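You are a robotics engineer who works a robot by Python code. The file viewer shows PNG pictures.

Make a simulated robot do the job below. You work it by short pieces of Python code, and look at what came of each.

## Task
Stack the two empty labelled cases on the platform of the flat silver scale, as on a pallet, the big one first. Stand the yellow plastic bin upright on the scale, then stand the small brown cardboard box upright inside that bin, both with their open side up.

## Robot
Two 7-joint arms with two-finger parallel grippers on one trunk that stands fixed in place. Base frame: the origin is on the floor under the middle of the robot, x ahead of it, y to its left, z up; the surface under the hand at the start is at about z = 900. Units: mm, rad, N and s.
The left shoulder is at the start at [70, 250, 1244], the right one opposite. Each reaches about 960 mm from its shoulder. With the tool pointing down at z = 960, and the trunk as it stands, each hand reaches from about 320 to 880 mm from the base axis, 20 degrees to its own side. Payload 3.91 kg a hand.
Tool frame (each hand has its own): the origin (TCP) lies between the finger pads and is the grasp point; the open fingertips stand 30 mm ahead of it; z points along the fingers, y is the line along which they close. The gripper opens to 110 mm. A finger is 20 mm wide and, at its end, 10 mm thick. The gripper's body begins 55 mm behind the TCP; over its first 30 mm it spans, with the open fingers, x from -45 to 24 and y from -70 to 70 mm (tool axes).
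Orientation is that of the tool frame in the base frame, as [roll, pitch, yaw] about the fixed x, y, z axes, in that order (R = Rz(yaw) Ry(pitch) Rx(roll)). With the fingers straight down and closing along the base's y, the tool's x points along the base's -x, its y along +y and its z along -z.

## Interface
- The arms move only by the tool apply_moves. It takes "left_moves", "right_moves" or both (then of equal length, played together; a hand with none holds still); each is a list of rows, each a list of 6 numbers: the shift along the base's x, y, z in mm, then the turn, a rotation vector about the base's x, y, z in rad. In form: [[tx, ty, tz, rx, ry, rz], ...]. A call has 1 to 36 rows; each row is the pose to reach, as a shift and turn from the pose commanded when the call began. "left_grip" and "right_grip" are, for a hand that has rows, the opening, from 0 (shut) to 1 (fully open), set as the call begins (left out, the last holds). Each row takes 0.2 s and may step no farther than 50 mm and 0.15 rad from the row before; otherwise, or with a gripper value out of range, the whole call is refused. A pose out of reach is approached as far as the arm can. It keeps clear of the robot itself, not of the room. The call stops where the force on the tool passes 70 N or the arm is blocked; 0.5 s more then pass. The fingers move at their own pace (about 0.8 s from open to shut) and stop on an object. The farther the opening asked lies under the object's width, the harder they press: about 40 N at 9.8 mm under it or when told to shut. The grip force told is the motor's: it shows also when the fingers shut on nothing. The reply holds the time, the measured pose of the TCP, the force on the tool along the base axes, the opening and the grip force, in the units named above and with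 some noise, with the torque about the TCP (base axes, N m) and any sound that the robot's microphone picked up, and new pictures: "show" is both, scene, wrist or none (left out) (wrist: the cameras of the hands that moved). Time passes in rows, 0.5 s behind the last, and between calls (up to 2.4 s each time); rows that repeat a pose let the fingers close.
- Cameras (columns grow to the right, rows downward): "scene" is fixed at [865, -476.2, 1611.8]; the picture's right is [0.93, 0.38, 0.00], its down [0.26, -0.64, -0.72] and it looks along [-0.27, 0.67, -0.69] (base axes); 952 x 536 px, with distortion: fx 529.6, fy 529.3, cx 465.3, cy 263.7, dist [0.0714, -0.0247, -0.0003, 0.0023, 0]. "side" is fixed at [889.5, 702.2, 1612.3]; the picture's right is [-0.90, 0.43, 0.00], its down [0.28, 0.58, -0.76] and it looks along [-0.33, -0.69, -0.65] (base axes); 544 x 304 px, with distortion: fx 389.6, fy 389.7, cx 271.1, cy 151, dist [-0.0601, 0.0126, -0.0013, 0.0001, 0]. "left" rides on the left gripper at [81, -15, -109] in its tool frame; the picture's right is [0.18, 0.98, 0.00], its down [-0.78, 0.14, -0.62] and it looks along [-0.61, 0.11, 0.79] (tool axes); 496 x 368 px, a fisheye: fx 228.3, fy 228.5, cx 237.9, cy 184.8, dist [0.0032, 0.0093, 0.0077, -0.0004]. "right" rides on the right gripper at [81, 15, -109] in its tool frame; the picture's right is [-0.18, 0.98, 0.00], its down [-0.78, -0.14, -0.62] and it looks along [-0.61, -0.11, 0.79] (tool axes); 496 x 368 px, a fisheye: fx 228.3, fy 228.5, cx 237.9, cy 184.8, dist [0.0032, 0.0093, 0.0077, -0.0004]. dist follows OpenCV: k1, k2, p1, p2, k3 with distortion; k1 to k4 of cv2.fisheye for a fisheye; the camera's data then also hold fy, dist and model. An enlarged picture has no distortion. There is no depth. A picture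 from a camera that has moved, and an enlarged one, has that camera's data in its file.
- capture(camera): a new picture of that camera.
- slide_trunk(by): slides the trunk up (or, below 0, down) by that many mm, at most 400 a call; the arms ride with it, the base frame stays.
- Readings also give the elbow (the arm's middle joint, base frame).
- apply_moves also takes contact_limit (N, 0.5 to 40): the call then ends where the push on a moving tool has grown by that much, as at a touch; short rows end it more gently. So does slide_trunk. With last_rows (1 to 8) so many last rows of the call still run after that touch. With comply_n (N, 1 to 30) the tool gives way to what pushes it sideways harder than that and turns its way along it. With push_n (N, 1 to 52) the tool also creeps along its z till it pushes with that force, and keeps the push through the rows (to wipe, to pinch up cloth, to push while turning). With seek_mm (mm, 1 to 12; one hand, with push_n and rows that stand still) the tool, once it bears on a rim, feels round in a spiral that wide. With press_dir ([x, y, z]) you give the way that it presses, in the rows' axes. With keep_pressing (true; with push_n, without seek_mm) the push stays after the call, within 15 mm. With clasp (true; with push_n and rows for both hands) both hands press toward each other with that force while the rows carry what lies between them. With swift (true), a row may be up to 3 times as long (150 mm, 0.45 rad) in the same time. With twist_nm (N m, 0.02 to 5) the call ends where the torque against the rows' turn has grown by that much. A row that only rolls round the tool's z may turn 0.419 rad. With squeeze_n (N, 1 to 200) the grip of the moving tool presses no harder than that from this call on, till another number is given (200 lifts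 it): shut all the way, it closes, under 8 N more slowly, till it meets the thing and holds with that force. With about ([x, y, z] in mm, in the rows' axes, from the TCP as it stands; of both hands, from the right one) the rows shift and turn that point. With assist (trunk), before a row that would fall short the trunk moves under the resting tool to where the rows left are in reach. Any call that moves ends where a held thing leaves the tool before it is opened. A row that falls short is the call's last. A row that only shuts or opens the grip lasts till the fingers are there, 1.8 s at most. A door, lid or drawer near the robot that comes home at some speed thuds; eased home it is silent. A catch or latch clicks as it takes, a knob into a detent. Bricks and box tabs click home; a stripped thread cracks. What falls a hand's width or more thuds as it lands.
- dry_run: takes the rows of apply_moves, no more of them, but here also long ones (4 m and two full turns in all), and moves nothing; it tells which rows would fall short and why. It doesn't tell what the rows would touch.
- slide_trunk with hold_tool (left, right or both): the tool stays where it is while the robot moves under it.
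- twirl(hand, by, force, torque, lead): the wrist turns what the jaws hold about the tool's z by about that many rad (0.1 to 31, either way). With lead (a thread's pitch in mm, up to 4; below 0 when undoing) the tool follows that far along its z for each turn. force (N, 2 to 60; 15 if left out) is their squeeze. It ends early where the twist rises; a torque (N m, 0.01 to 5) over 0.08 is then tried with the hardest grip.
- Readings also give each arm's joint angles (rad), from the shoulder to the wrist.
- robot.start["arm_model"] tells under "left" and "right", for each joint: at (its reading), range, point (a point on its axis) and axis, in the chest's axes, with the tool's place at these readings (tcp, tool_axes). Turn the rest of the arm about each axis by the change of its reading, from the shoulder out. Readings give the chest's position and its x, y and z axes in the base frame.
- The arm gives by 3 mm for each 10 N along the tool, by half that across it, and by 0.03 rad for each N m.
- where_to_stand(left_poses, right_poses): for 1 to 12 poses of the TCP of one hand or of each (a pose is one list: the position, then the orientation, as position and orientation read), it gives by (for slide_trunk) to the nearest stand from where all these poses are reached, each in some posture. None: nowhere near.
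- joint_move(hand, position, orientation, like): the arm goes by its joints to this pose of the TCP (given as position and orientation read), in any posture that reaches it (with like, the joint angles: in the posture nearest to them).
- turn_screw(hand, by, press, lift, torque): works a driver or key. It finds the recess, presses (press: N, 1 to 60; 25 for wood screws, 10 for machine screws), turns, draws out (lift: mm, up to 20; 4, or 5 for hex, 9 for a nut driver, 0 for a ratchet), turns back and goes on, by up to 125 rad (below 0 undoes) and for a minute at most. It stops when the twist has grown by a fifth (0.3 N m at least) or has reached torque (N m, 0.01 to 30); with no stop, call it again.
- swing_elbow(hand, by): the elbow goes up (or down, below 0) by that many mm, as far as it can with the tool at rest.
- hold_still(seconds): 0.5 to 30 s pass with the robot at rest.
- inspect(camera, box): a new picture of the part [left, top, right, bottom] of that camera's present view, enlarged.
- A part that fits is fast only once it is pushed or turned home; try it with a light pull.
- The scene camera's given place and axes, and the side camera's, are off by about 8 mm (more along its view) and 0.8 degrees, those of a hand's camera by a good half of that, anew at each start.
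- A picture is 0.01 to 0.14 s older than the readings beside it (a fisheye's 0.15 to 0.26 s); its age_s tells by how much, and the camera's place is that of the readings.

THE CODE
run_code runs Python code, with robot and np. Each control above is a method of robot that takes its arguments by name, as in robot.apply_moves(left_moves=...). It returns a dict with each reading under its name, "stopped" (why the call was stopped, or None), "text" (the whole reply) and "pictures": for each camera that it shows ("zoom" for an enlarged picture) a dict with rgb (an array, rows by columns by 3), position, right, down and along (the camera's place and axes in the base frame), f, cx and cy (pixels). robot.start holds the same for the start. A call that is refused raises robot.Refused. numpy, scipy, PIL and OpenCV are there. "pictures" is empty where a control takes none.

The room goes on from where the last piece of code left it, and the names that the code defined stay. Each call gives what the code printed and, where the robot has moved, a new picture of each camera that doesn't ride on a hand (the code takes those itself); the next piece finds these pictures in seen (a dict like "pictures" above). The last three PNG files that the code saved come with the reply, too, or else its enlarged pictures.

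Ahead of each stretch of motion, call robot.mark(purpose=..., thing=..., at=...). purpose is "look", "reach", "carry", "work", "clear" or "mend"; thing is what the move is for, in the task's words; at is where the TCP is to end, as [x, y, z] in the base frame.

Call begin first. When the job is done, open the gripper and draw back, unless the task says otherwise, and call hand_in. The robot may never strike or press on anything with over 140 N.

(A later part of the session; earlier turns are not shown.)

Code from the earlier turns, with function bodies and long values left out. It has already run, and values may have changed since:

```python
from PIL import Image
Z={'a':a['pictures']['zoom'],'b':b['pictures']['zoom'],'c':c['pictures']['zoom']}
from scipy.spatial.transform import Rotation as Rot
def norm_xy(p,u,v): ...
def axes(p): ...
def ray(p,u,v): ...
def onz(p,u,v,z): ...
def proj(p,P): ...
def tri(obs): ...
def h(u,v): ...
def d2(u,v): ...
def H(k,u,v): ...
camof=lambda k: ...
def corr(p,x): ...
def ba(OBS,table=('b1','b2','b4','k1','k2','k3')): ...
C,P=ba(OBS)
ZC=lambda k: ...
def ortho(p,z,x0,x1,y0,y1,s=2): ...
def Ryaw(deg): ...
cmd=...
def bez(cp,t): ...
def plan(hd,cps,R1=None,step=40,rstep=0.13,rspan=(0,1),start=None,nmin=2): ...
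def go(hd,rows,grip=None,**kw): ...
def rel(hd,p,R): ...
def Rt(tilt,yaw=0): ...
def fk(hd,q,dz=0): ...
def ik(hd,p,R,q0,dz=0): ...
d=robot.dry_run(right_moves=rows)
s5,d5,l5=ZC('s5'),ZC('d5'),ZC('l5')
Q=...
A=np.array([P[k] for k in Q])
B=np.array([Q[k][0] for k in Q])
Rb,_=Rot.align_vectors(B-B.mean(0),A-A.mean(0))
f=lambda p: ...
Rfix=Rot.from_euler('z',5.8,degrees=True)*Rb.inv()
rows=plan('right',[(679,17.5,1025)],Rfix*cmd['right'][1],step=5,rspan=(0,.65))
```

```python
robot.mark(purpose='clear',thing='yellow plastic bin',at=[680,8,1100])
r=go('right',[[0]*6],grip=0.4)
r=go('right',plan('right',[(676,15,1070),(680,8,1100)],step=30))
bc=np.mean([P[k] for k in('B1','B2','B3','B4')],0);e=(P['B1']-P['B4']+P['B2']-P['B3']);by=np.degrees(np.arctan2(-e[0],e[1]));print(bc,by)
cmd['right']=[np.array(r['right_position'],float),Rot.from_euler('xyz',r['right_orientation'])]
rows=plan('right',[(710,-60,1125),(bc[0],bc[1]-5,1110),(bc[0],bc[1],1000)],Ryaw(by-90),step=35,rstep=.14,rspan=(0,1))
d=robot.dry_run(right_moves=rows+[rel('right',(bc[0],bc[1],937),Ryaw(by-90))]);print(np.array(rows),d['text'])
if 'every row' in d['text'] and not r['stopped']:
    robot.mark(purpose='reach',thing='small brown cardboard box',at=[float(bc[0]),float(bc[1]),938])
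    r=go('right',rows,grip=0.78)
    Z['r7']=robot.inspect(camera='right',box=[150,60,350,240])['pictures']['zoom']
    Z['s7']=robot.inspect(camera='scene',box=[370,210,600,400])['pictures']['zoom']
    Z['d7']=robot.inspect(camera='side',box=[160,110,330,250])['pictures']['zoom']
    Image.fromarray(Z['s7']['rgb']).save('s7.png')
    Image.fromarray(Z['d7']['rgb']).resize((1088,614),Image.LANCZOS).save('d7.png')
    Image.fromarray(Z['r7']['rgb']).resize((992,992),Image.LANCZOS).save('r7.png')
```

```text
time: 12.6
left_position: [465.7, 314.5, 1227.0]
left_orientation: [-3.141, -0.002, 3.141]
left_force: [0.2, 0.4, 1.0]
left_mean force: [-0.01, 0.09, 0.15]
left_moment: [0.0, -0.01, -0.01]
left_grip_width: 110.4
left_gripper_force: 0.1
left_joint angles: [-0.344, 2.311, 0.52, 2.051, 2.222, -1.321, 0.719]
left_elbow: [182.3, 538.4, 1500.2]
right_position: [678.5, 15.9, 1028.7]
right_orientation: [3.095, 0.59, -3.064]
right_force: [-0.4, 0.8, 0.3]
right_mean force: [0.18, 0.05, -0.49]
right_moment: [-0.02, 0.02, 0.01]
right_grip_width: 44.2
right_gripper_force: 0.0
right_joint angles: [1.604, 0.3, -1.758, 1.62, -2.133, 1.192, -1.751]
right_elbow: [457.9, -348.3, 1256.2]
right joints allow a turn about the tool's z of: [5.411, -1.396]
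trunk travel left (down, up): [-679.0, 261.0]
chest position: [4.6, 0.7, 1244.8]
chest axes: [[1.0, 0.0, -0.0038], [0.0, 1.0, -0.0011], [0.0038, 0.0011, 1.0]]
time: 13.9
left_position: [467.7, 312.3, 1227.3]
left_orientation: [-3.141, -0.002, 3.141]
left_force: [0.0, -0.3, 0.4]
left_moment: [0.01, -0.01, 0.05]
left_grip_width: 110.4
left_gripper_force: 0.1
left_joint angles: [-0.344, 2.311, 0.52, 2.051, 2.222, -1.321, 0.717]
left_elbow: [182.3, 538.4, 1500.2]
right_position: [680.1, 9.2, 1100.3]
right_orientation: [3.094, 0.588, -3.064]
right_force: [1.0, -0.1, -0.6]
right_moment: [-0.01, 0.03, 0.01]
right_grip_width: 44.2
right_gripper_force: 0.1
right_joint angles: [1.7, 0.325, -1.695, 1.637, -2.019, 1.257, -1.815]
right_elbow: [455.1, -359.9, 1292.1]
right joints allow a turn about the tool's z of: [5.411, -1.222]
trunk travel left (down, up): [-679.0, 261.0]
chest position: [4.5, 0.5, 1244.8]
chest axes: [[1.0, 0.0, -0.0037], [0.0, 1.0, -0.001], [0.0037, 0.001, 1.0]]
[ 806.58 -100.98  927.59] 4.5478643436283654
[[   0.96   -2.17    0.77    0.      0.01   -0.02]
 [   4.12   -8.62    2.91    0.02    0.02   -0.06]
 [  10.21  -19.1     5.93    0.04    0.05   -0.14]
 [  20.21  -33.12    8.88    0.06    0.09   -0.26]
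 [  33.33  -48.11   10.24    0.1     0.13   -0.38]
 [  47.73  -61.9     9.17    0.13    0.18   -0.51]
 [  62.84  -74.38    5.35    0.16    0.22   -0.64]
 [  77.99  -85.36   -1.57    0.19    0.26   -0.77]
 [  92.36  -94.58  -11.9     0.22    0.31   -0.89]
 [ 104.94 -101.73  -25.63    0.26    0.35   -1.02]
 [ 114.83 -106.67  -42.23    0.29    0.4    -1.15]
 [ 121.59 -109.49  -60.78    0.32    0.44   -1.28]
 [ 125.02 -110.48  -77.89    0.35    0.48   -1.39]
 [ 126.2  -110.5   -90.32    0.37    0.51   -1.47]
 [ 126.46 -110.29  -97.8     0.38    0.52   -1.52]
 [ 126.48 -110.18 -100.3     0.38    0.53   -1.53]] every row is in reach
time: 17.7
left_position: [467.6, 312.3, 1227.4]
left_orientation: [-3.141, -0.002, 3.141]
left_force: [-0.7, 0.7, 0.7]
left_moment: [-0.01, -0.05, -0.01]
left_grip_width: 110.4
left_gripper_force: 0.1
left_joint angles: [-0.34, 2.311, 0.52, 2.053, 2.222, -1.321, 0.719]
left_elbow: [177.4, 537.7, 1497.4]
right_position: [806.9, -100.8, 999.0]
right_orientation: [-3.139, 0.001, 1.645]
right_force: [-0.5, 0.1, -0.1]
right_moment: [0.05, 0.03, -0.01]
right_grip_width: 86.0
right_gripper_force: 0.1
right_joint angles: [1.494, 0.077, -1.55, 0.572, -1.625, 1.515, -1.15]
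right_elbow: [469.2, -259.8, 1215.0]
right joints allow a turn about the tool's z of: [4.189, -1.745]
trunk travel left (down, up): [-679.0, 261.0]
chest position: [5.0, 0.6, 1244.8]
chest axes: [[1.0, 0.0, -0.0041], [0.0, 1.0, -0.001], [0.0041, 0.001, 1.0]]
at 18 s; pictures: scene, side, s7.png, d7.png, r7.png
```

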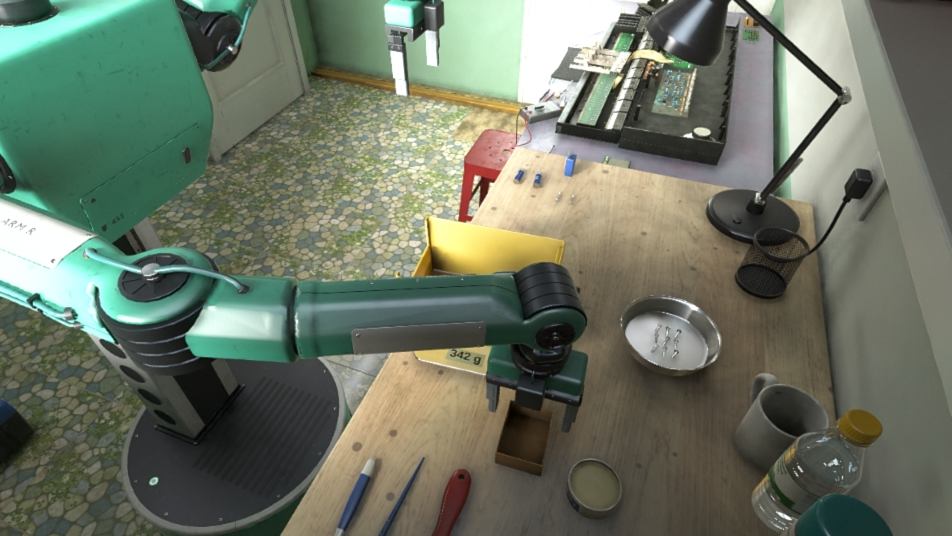

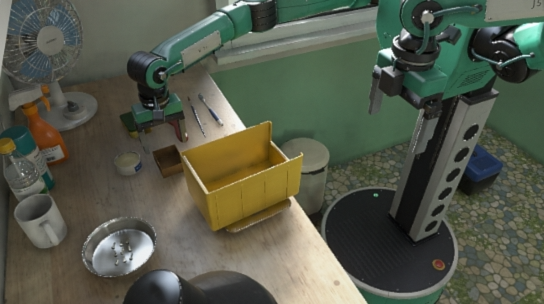

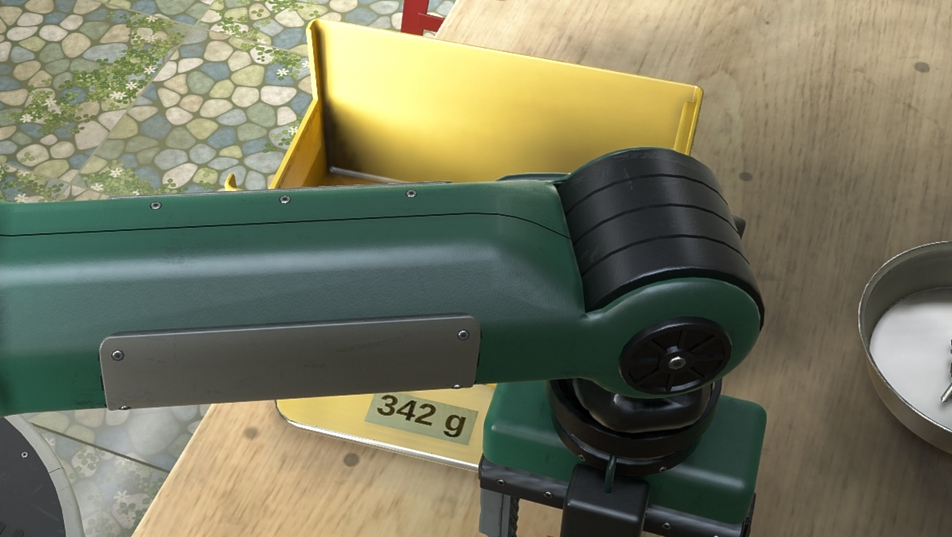

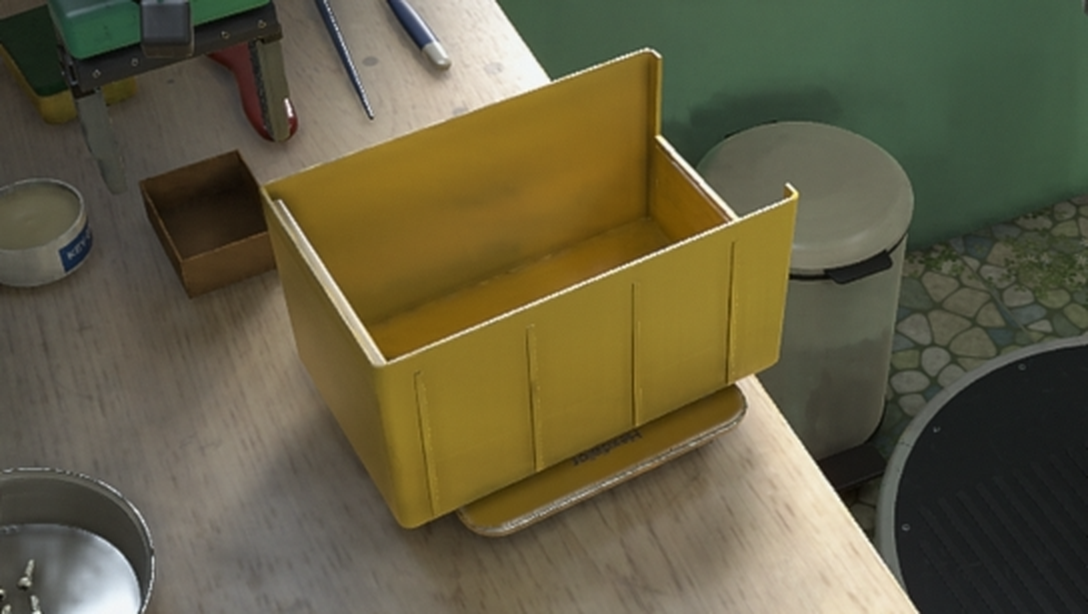

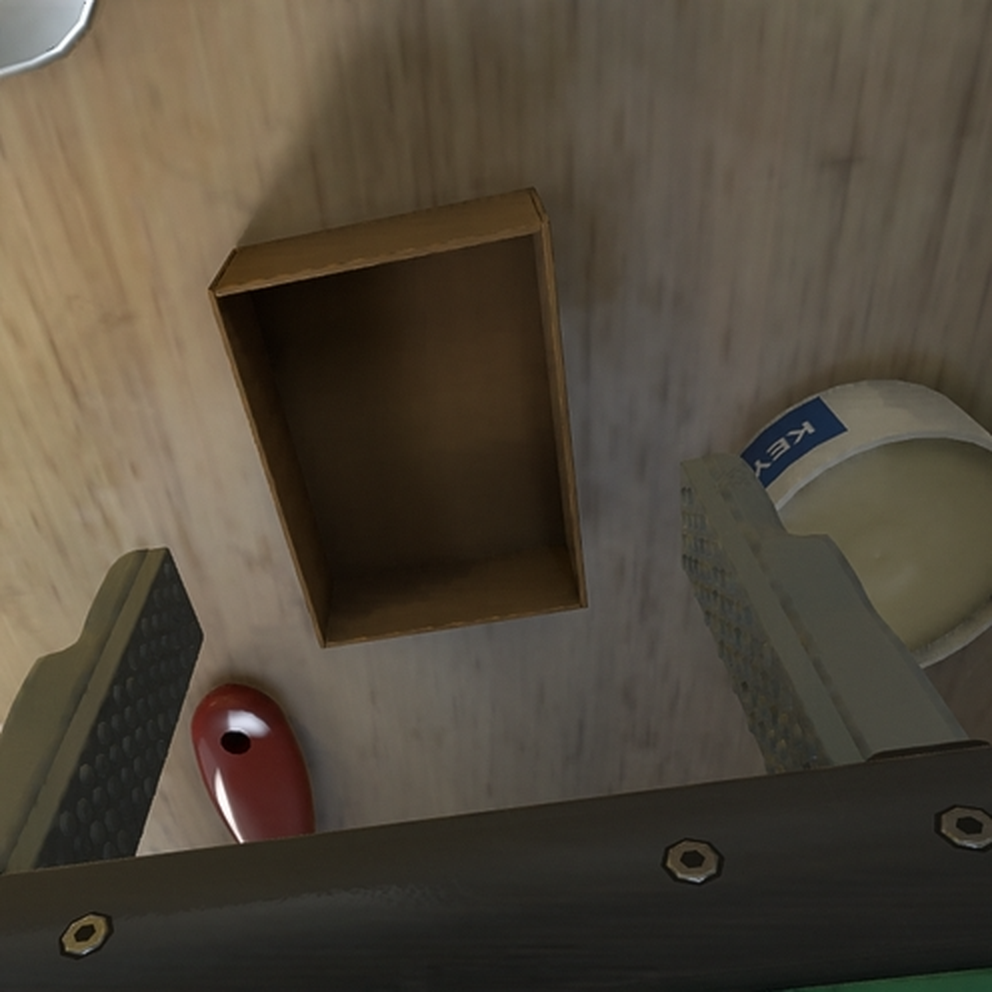

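```python
r7,s7,d7=ZC('r7'),ZC('s7'),ZC('d7')
pts=[onz(r7,*h(*uv),927.6) for uv in [(209,291),(549,221),(587,607),(321,647)]];print(np.array(pts),np.mean(pts,0))
tips=[onz(r7,*h(*uv),969) for uv in [(167,548),(203,637),(681,463),(683,562)]];print(np.array(tips),np.mean(tips,0))
print('tin',[onz(ZC('c'),*uv,922) for uv in [(645,455),(655,405),(690,366),(748,351),(881,475)]])
Q={'f1':tri([(s7,232,174),(d7,)+h(660,57)]),
'f2':tri([(s7,307,28),(d7,)+h(788,184)]),
'c3':tri([(s7,701,88),(d7,)+h(383,367)])}
print(Q, onz(d7,*h(262,186),1040.5))
A=np.array([P[k] for k in Q]);B=np.array([Q[k][0] for k in Q])
Rb,_=Rot.align_vectors(B-B.mean(0),A-A.mean(0));print(Rb.as_euler('xyz',degrees=True))
for p in [(710.5,313,1023),(594,240,1023),(827,240,1023),(827,386,1023),(594,386,1023)]: print(f(p))
```

```text
[[ 770.48  -64.51  927.6 ]
 [ 833.66  -59.19  927.6 ]
 [ 840.21 -142.32  927.6 ]
 [ 776.96 -147.18  927.6 ]] [ 805.33 -103.3   927.6 ]
[[ 763.29  -94.72  969.  ]
 [ 764.75 -113.63  969.  ]
 [ 850.    -88.1   969.  ]
 [ 851.42 -106.74  969.  ]] [ 807.37 -100.8   969.  ]
tin [array([ 876.94, -145.19,  922.  ]), array([ 876.1 , -129.63,  922.  ]), array([ 882.9 , -114.22,  922.  ]), array([ 897.86, -103.34,  922.  ]), array([ 941.04, -126.11,  922.  ])]
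{'f1': (array([ 562.1 ,   16.56, 1040.71]), [0.2, 0.2]), 'f2': (array([ 548.49,  142.48, 1040.74]), [0.2, 0.2]), 'c3': (array([ 777.61,  176.49, 1040.09]), [0.7, 0.7])} [ 793.52   30.51 1040.5 ]
[-0.52  0.22  6.25]
[ 671.19   92.29 1040.43]
[ 563.33    7.04 1041.53]
[ 794.94   32.4  1040.64]
[ 779.05  177.53 1039.32]
[ 547.43  152.17 1040.22]
at 18 s; pictures: none, as the robot has not moved
```

```python
r=go('right',plan('right',[(805,-103,939)],step=22))
if not r['stopped']:
    r=go('right',[[0]*6],grip=0,squeeze_n=8)
Z['r8']=robot.inspect(camera='right',box=[150,60,350,240])['pictures']['zoom']
Z['s8']=robot.inspect(camera='scene',box=[460,360,620,500])['pictures']['zoom']
```

```text
time: 19.4
left_position: [467.7, 312.4, 1227.4]
left_orientation: [-3.141, -0.002, 3.141]
left_force: [-0.5, 0.0, -0.2]
left_moment: [0.02, 0.02, -0.02]
left_grip_width: 110.4
left_gripper_force: 0.0
left_joint angles: [-0.342, 2.311, 0.52, 2.053, 2.222, -1.321, 0.719]
left_elbow: [177.4, 537.7, 1497.4]
right_position: [807.2, -104.0, 937.9]
right_orientation: [-3.138, 0.002, 1.648]
right_force: [-0.1, 0.4, 0.1]
right_moment: [0.0, 0.01, 0.02]
right_grip_width: 86.0
right_gripper_force: 0.0
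right_joint angles: [1.417, 0.047, -1.567, 0.501, -1.642, 1.435, -1.189]
right_elbow: [465.8, -248.8, 1185.1]
right joints allow a turn about the tool's z of: [4.189, -1.745]
trunk travel left (down, up): [-679.0, 261.0]
chest position: [5.1, 0.8, 1244.8]
chest axes: [[1.0, 0.0, -0.0042], [0.0, 1.0, -0.0012], [0.0042, 0.0012, 1.0]]
time: 21.7
left_position: [467.6, 312.2, 1227.4]
left_orientation: [-3.141, -0.002, 3.141]
left_force: [0.0, 0.2, 0.1]
left_mean force: [-0.11, 0.1, -0.06]
left_moment: [0.01, 0.02, 0.01]
left_grip_width: 110.4
left_gripper_force: 0.1
left_joint angles: [-0.342, 2.311, 0.52, 2.053, 2.222, -1.321, 0.719]
left_elbow: [177.4, 537.7, 1497.4]
right_position: [804.2, -104.0, 939.1]
right_orientation: [3.139, 0.003, 1.648]
right_force: [1.2, 0.4, 0.7]
right_mean force: [-0.12, 0.11, 0.32]
right_moment: [-0.02, 0.01, 0.01]
right_grip_width: 62.4
right_gripper_force: 9.2
right_joint angles: [1.419, 0.058, -1.569, 0.525, -1.646, 1.431, -1.175]
right_elbow: [466.4, -254.6, 1180.6]
right joints allow a turn about the tool's z of: [4.189, -1.745]
trunk travel left (down, up): [-679.0, 261.0]
chest position: [4.9, 0.5, 1244.8]
chest axes: [[1.0, 0.0001, -0.004], [-0.0001, 1.0, -0.001], [0.004, 0.001, 1.0]]
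at 22 s; pictures: scene, side, 065_zoom.png, 066_zoom.png
```

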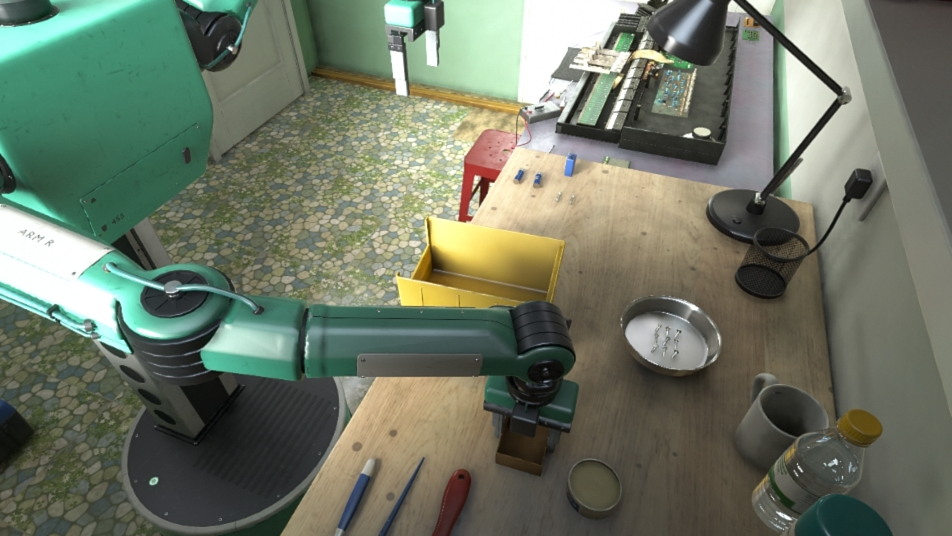

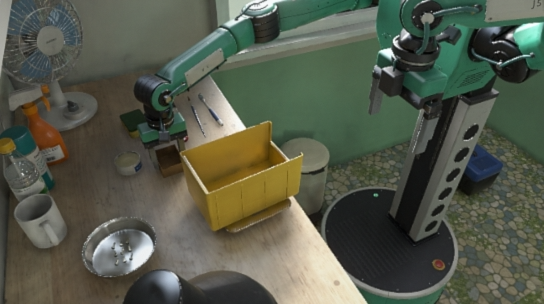

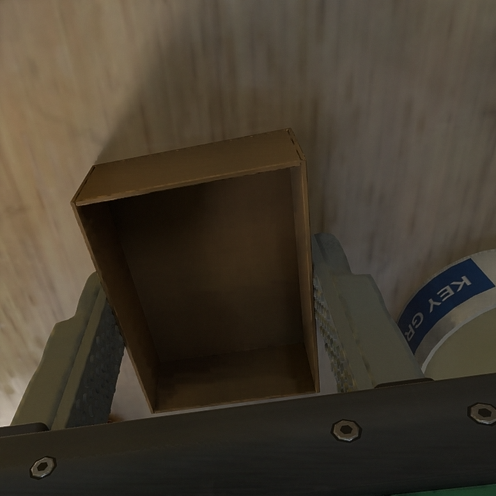

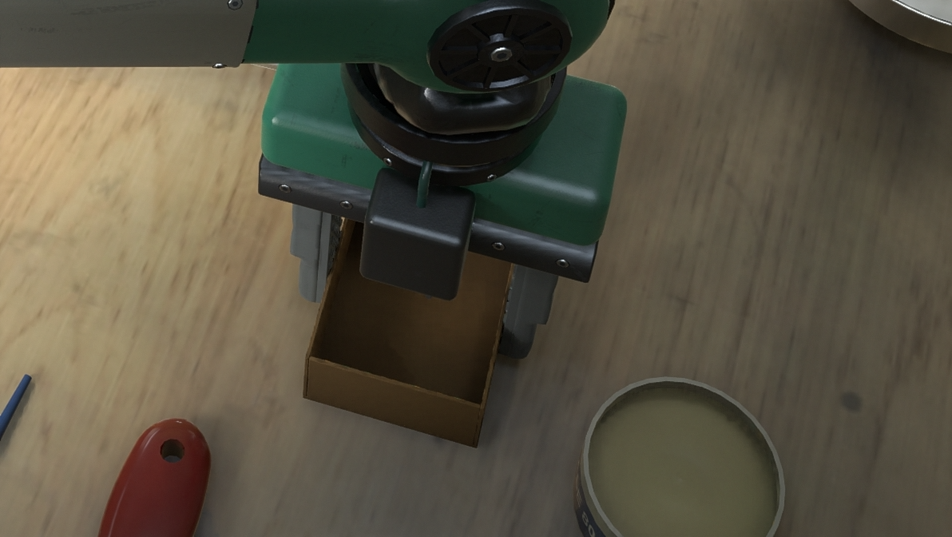

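```python
rows=plan('right',[(805,-103,1130),(790,-100,1150),(671,92,1160),(671,91,1085)],Ryaw(6.2-90),step=36)
W=np.array(rows)[:,:3]+cmd['right'][0];print(W)
ok=all(w[2]>1105 for w in W if -35<w[1]<72)
d=robot.dry_run(right_moves=rows+[rel('right',(671,91,958),Ryaw(6.2-90))]);print(ok,d['text'])
if ok and 'every row' in d['text']:
    robot.mark(purpose='carry',thing='small brown cardboard box',at=[671,91,961])
    r=go('right',rows)
    Z['r9']=robot.inspect(camera='right',box=[90,20,400,240])['pictures']['zoom']
    Z['s9']=robot.inspect(camera='scene',box=[370,150,600,380])['pictures']['zoom']
    Z['d9']=robot.inspect(camera='side',box=[160,90,330,240])['pictures']['zoom']
    Image.fromarray(Z['s9']['rgb']).save('s9.png')
    Image.fromarray(Z['d9']['rgb']).resize((1088,614),Image.LANCZOS).save('d9.png')
    Image.fromarray(Z['r9']['rgb']).resize((992,992),Image.LANCZOS).save('r9.png')
```

```text
[[ 805.   -103.    943.23]
 [ 804.95 -102.98  955.93]
 [ 804.69 -102.84  977.08]
 [ 803.73 -102.09 1006.68]
 [ 801.13  -99.53 1040.32]
 [ 795.54  -93.08 1073.02]
 [ 784.96  -79.52 1101.96]
 [ 769.22  -57.82 1122.3 ]
 [ 751.01  -31.52 1133.09]
 [ 732.28   -3.63 1136.87]
 [ 713.73   24.6  1135.29]
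 [ 695.75   52.39 1128.37]
 [ 681.29   75.   1116.09]
 [ 673.36   87.43 1101.16]
 [ 671.15   90.82 1089.22]
 [ 671.     91.   1085.  ]]
True every row is in reach
time: 24.6
left_position: [467.6, 312.0, 1227.5]
left_orientation: [-3.141, -0.002, 3.141]
left_force: [0.9, -0.6, 0.8]
left_moment: [0.03, 0.01, 0.01]
left_grip_width: 110.4
left_gripper_force: 0.1
left_joint angles: [-0.342, 2.311, 0.52, 2.053, 2.222, -1.321, 0.719]
left_elbow: [177.4, 537.7, 1497.4]
right_position: [756.3, -41.1, 1130.8]
right_orientation: [-3.14, 0.0, 1.661]
right_force: [-0.3, 0.1, -1.0]
right_moment: [0.0, 0.0, 0.0]
right_grip_width: 40.1
right_gripper_force: 0.0
right_joint angles: [1.658, 0.119, -1.499, 0.862, -1.559, 1.688, -0.915]
right_elbow: [468.1, -276.6, 1279.8]
right joints allow a turn about the tool's z of: [3.84, -1.92]
trunk travel left (down, up): [-679.0, 261.0]
chest position: [4.9, 0.5, 1244.8]
chest axes: [[1.0, 0.0, -0.004], [0.0, 1.0, -0.0009], [0.004, 0.0009, 1.0]]
stopped in row 9 (right hand): the held thing left the tool; the commanded pose is now the measured one
at 25 s; pictures: scene, side, s9.png, d9.png, r9.png
```

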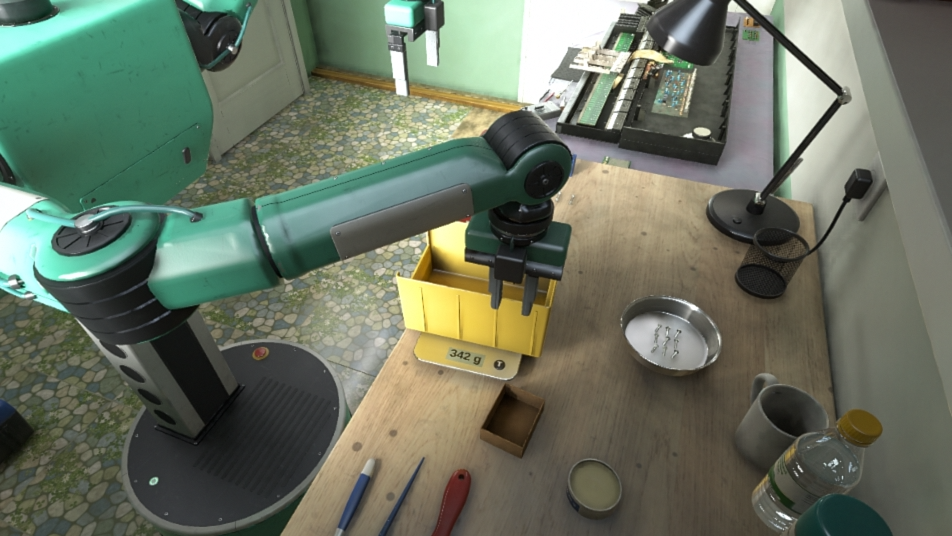

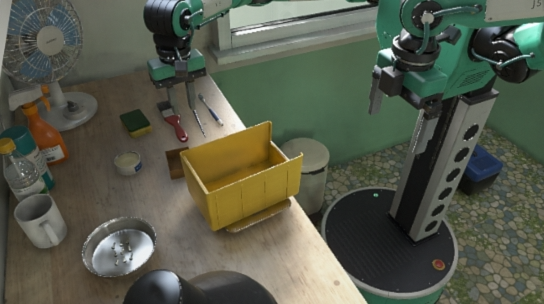

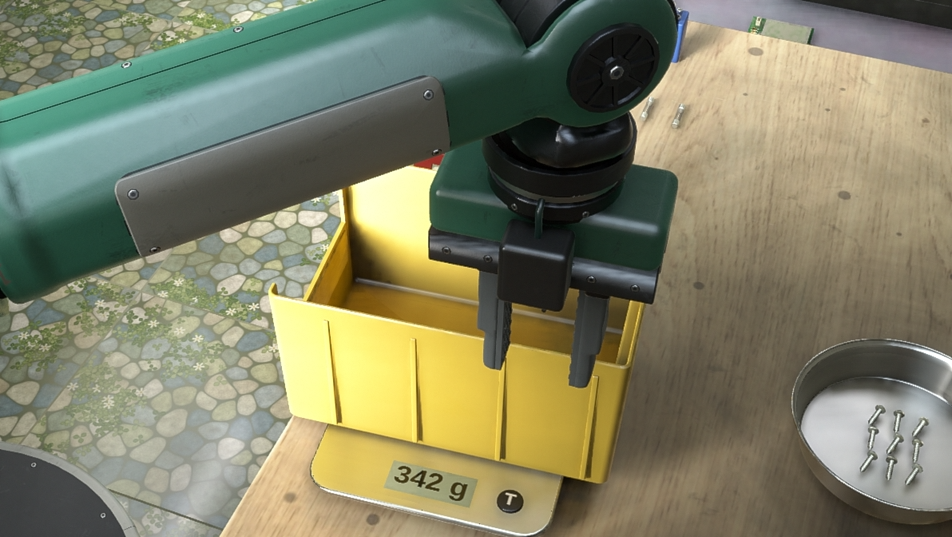

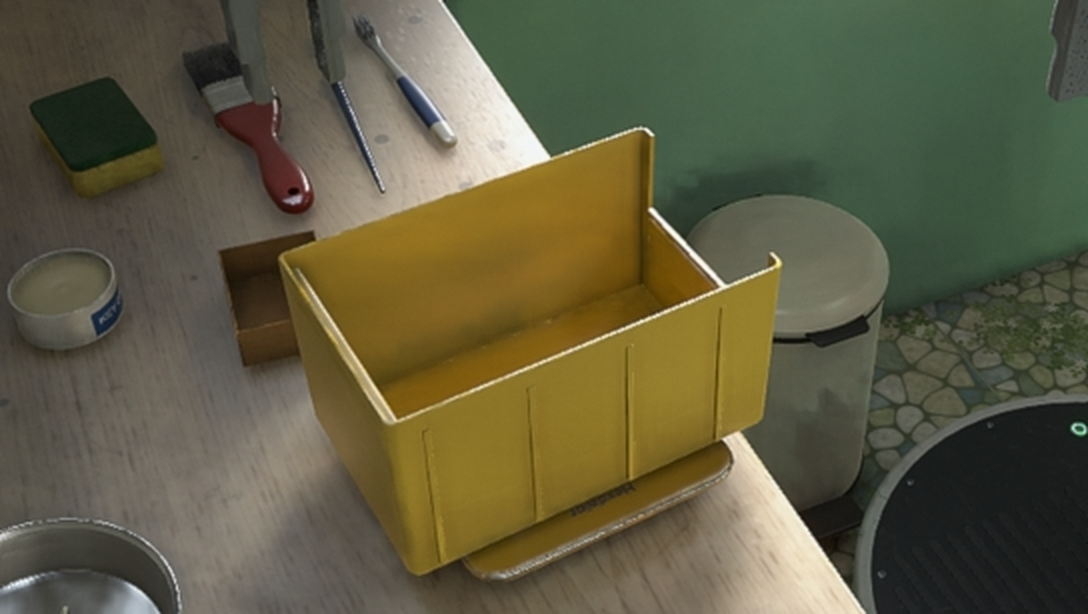

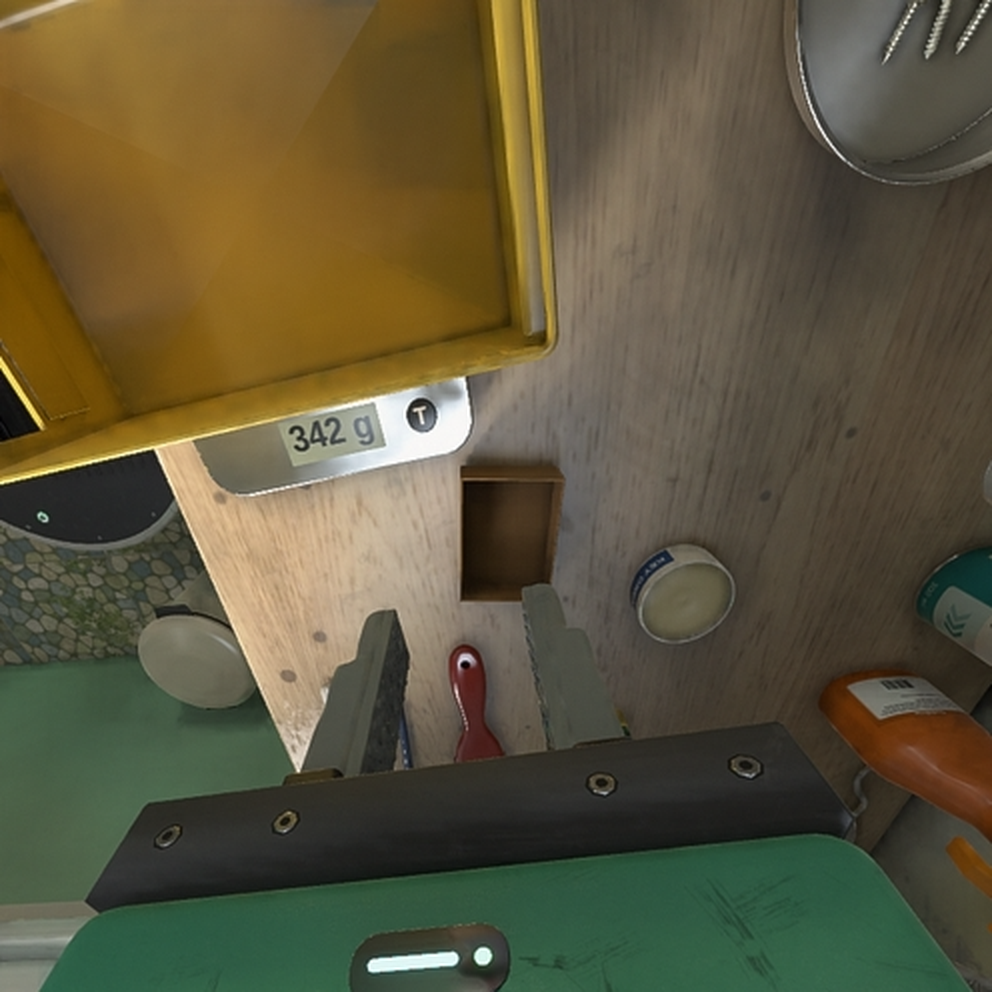

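```python
Z['s10']=robot.inspect(camera='scene',box=[455,365,575,475])['pictures']['zoom']
c=proj(corr(robot.capture(camera='right')['pictures']['right'],C['right']),[785,-85,915]);print(c)
Z['r10']=robot.inspect(camera='right',box=[int(c[0]-45),int(c[1]-45),int(c[0]+45),int(c[1]+45)])['pictures']['zoom']
Z['d10']=robot.inspect(camera='side',box=[140,40,220,120])['pictures']['zoom']
Image.fromarray(Z['s10']['rgb']).save('s10.png')
Image.fromarray(Z['r10']['rgb']).resize((992,992),Image.LANCZOS).save('r10.png')
Z['s11']=robot.inspect(camera='scene',box=[470,245,560,325])['pictures']['zoom']
Image.fromarray(Z['s11']['rgb']).save('s11.png')
```

```text
[258.5  115.96]
at 27 s; pictures: s10.png, r10.png, s11.png
```

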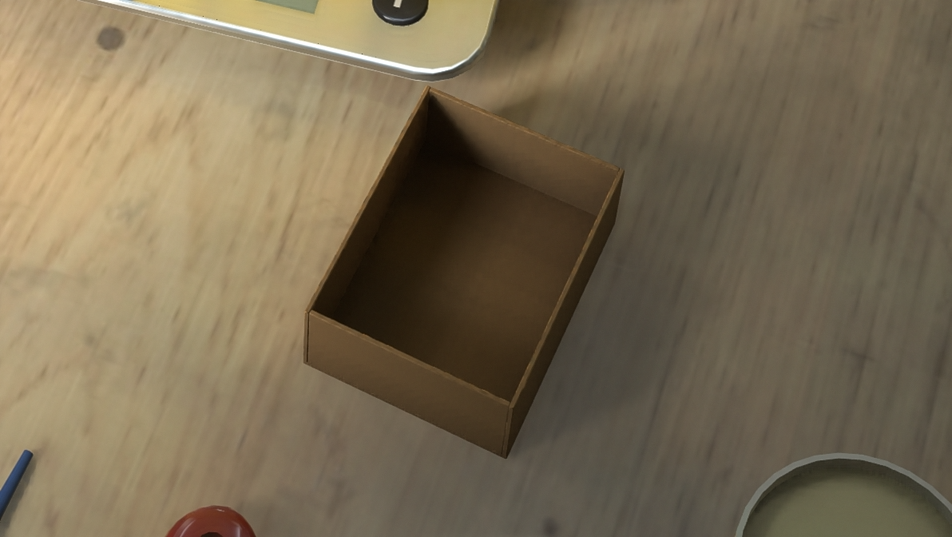

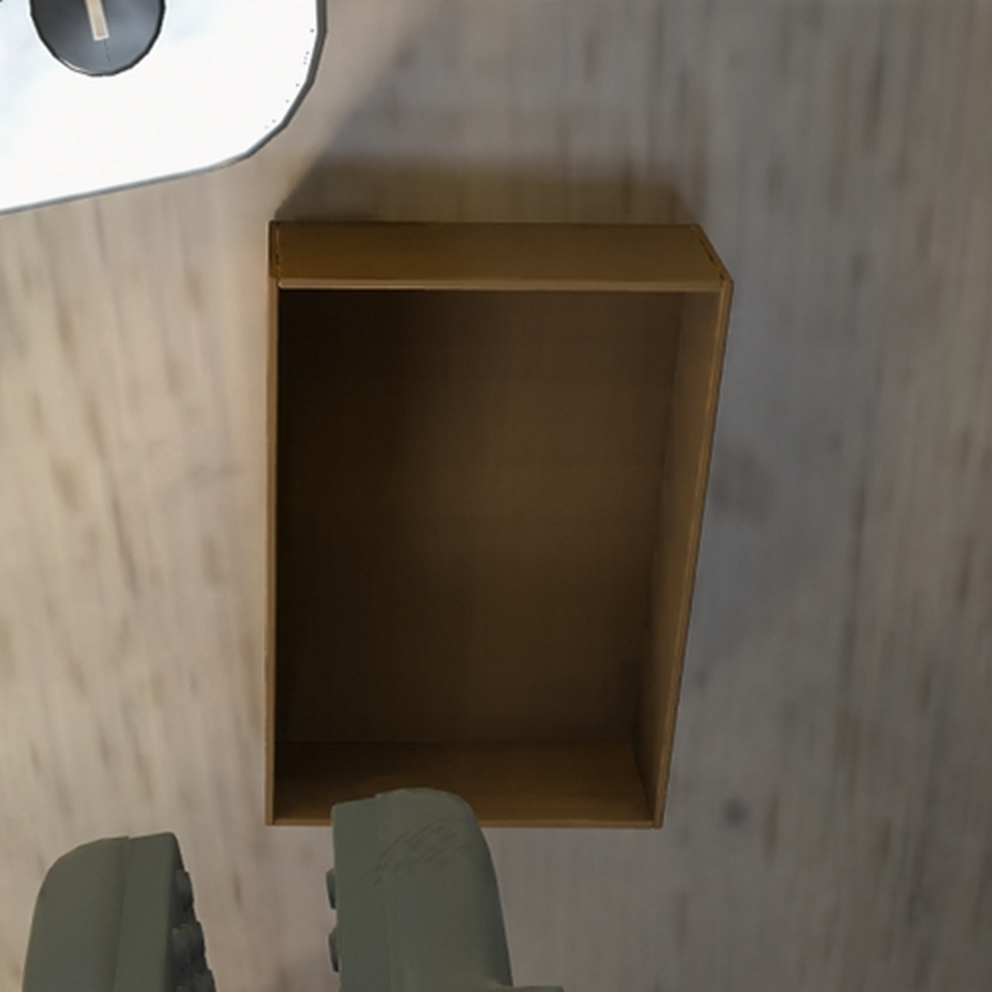

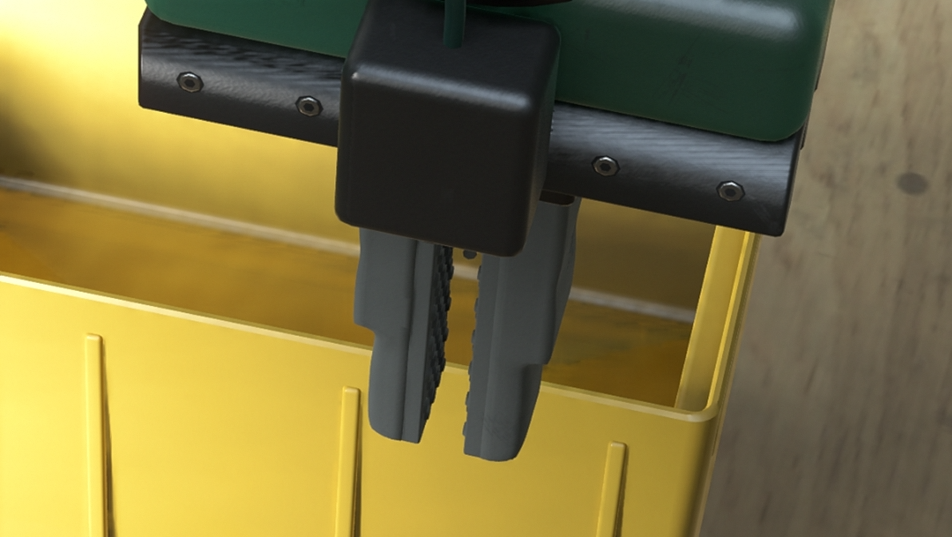

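```python
s10,r10=ZC('s10'),ZC('r10')
pa=np.array([onz(s10,*uv,927.6) for uv in [(427,85),(624,170),(514,406),(305,311)]])
pb=np.array([onz(r10,*h(*uv),927.6) for uv in [(268,278),(733,282),(663,829),(265,825)]])
yawof=lambda p:np.degrees(np.arctan2(-(p[0]-p[3]+p[1]-p[2])[0],(p[0]-p[3]+p[1]-p[2])[1]))
print(pa,pa.mean(0),yawof(pa));print(pb,pb.mean(0),yawof(pb))
bc=pa.mean(0)+[-1.5,-2,0];by=(yawof(pa)+yawof(pb))/2
rows=plan('right',[(bc[0]-5,bc[1],1110),(bc[0],bc[1],1060),(bc[0],bc[1],985)],Ryaw(by-90),step=28,rspan=(0,.8))
d=robot.dry_run(right_moves=rows+[rel('right',(bc[0],bc[1],933),Ryaw(by-90))]);print(d['text'])
if 'every row' in d['text']:
    robot.mark(purpose='mend',thing='small brown cardboard box',at=[float(bc[0]),float(bc[1]),933])
    r=go('right',rows,grip=0.78,squeeze_n=18)
    Z['r11']=robot.inspect(camera='right',box=[150,60,350,240])['pictures']['zoom']
    Z['d11']=robot.inspect(camera='side',box=[130,80,240,180])['pictures']['zoom']
    Image.fromarray(Z['d11']['rgb']).resize((1088,614),Image.LANCZOS).save('d11.png')
    Image.fromarray(Z['r11']['rgb']).resize((992,992),Image.LANCZOS).save('r11.png')
```

```text
[[ 755.19  -36.84  927.6 ]
 [ 818.58  -43.36  927.6 ]
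 [ 810.26 -125.95  927.6 ]
 [ 746.89 -120.36  927.6 ]] [782.73 -81.63 927.6 ] -5.711974452030929
[[ 756.49  -38.8   927.6 ]
 [ 820.1   -45.2   927.6 ]
 [ 812.03 -128.46  927.6 ]
 [ 748.17 -121.79  927.6 ]] [784.2  -83.56 927.6 ] -5.627598334966652
every row is in reach
time: 29.0
left_position: [467.6, 312.4, 1227.4]
left_orientation: [-3.141, -0.002, 3.141]
left_force: [-0.8, 0.0, -0.6]
left_moment: [-0.01, 0.02, -0.03]
left_grip_width: 110.4
left_gripper_force: 0.0
left_joint angles: [-0.342, 2.311, 0.52, 2.053, 2.222, -1.321, 0.719]
left_elbow: [177.4, 537.7, 1497.4]
right_position: [781.6, -85.0, 985.4]
right_orientation: [-3.136, -0.003, 1.473]
right_force: [0.4, -0.4, -0.3]
right_moment: [0.01, -0.03, -0.02]
right_grip_width: 86.0
right_gripper_force: 0.1
right_joint angles: [1.475, 0.141, -1.562, 0.764, -1.632, 1.499, -0.846]
right_elbow: [464.8, -283.8, 1207.3]
right joints allow a turn about the tool's z of: [3.84, -2.094]
trunk travel left (down, up): [-679.0, 261.0]
chest position: [4.9, 0.6, 1244.8]
chest axes: [[1.0, 0.0, -0.0041], [0.0, 1.0, -0.0011], [0.0041, 0.0011, 1.0]]
at 29 s; pictures: scene, side, d11.png, r11.png
```

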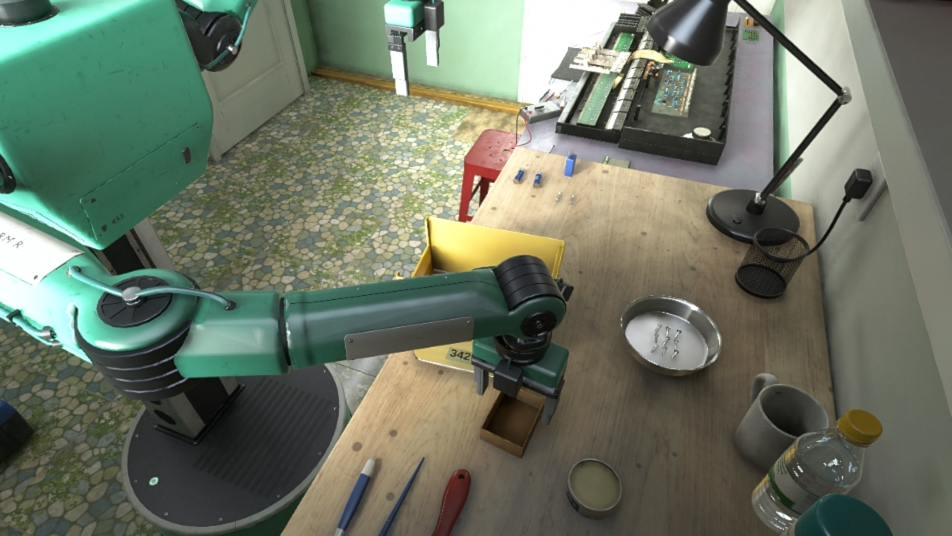

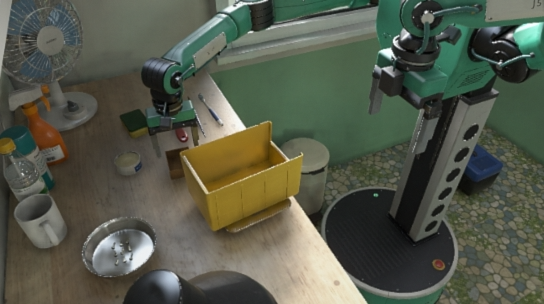

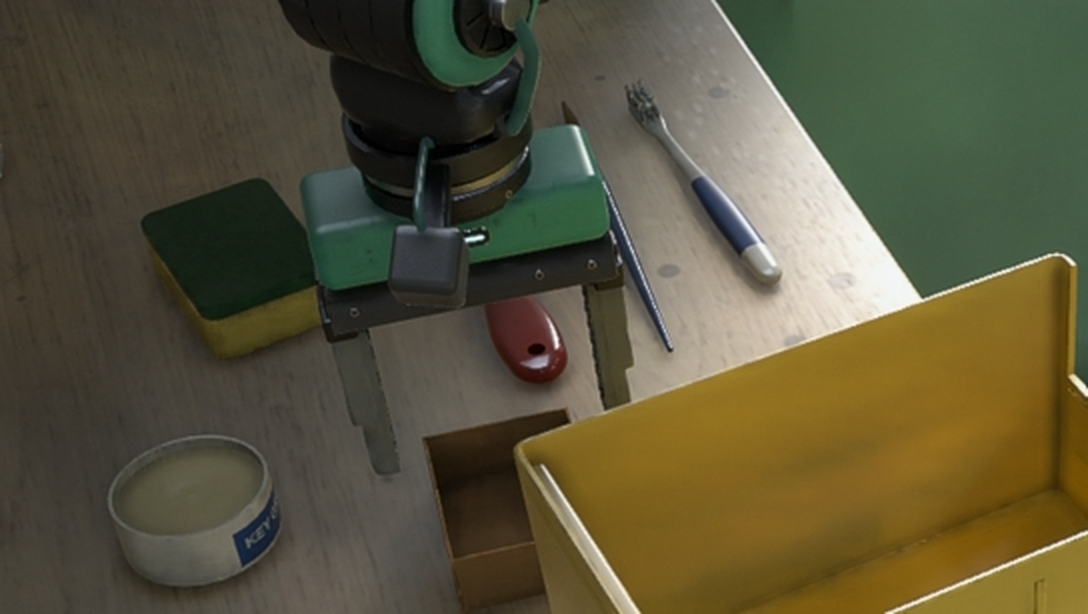

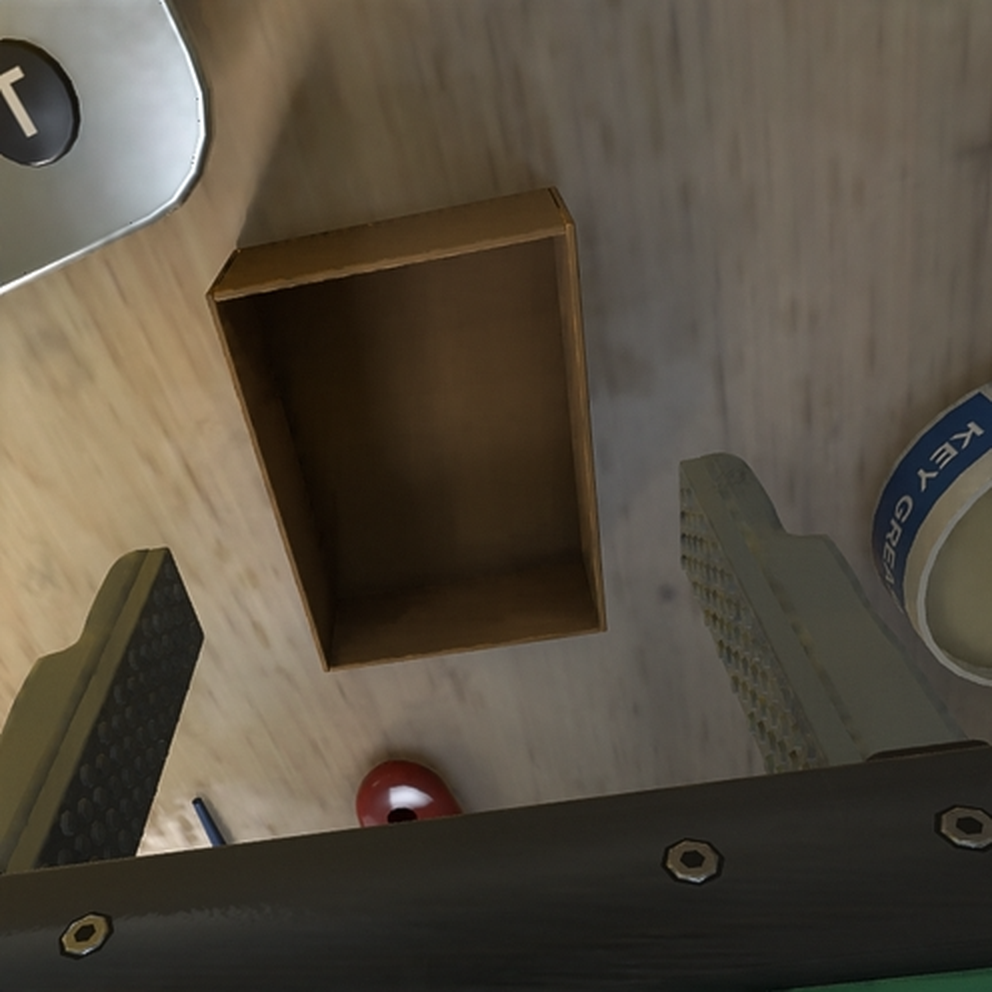

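```python
r11=ZC('r11')
pb=np.array([onz(r11,*h(*uv),927.6) for uv in [(206,296),(574,224),(606,630),(326,671)]]);print(pb.mean(0),yawof(pb))
r=go('right',plan('right',[(bc[0],bc[1],932.5)],step=18))
if not r['stopped']:
    r=go('right',[[0]*6],grip=0,squeeze_n=18)
    Z['r12']=robot.inspect(camera='right',box=[150,60,350,240])['pictures']['zoom']
    if 58<r['right_grip_width']<66:
        robot.mark(purpose='carry',thing='small brown cardboard box',at=[671,91,955])
        r=go('right',plan('right',[(bc[0],bc[1],965)],step=12))
        Z['r13']=robot.inspect(camera='right',box=[150,60,350,240])['pictures']['zoom']
        Z['s13']=robot.inspect(camera='scene',box=[450,340,600,480])['pictures']['zoom']
        Image.fromarray(np.hstack([Z['r12']['rgb'],Z['r13']['rgb']])).save('cmp.png');Image.fromarray(Z['s13']['rgb']).save('s13.png')
```

```text
[782.77 -83.96 927.6 ] -5.493138152249912
time: 30.2
left_position: [467.7, 312.3, 1227.4]
left_orientation: [-3.141, -0.002, 3.141]
left_force: [-0.4, 0.3, 0.3]
left_moment: [-0.01, 0.01, 0.02]
left_grip_width: 110.4
left_gripper_force: 0.0
left_joint angles: [-0.342, 2.311, 0.52, 2.053, 2.222, -1.321, 0.719]
left_elbow: [177.4, 537.7, 1497.4]
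right_position: [780.5, -83.9, 931.9]
right_orientation: [-3.135, -0.003, 1.473]
right_force: [0.3, -0.6, 0.9]
right_moment: [-0.02, 0.03, -0.01]
right_grip_width: 86.0
right_gripper_force: 0.1
right_joint angles: [1.408, 0.117, -1.581, 0.714, -1.653, 1.429, -0.869]
right_elbow: [464.5, -279.1, 1177.3]
right joints allow a turn about the tool's z of: [3.84, -2.094]
trunk travel left (down, up): [-679.0, 261.0]
chest position: [5.0, 0.7, 1244.8]
chest axes: [[1.0, 0.0, -0.0041], [0.0, 1.0, -0.0011], [0.0041, 0.0011, 1.0]]
time: 32.1
left_position: [467.7, 312.3, 1227.3]
left_orientation: [-3.141, -0.002, 3.141]
left_force: [0.8, 0.4, 0.1]
left_mean force: [-0.13, 0.11, -0.07]
left_moment: [0.02, 0.01, 0.0]
left_grip_width: 110.4
left_gripper_force: 0.1
left_joint angles: [-0.342, 2.311, 0.52, 2.053, 2.222, -1.321, 0.719]
left_elbow: [177.4, 537.7, 1497.4]
right_position: [780.2, -86.7, 932.9]
right_orientation: [-3.138, -0.001, 1.473]
right_force: [0.0, 0.6, -0.1]
right_mean force: [-0.02, -0.05, 0.16]
right_moment: [0.01, 0.05, -0.02]
right_grip_width: 62.1
right_gripper_force: 14.2
right_joint angles: [1.41, 0.122, -1.583, 0.724, -1.655, 1.428, -0.864]
right_elbow: [460.2, -278.9, 1179.6]
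right joints allow a turn about the tool's z of: [3.84, -2.094]
trunk travel left (down, up): [-679.0, 261.0]
chest position: [5.0, 0.6, 1244.8]
chest axes: [[1.0, 0.0, -0.0041], [0.0, 1.0, -0.0011], [0.0041, 0.0011, 1.0]]
time: 33.4
left_position: [467.7, 312.2, 1227.4]
left_orientation: [-3.141, -0.002, 3.141]
left_force: [-0.4, -0.1, -0.1]
left_moment: [-0.01, -0.01, -0.01]
left_grip_width: 110.4
left_gripper_force: 0.0
left_joint angles: [-0.342, 2.311, 0.52, 2.053, 2.222, -1.321, 0.719]
left_elbow: [177.4, 537.7, 1497.4]
right_position: [780.4, -86.0, 965.8]
right_orientation: [-3.141, 0.002, 1.472]
right_force: [-0.3, -0.4, 0.6]
right_moment: [-0.02, 0.01, -0.02]
right_grip_width: 62.3
right_gripper_force: 15.3
right_joint angles: [1.452, 0.138, -1.571, 0.757, -1.642, 1.471, -0.848]
right_elbow: [467.9, -283.2, 1195.5]
right joints allow a turn about the tool's z of: [3.84, -2.094]
trunk travel left (down, up): [-679.0, 261.0]
chest position: [5.0, 0.5, 1244.8]
chest axes: [[1.0, 0.0, -0.0041], [0.0, 1.0, -0.001], [0.0041, 0.001, 1.0]]
at 33 s; pictures: scene, side, cmp.png, s13.png
```

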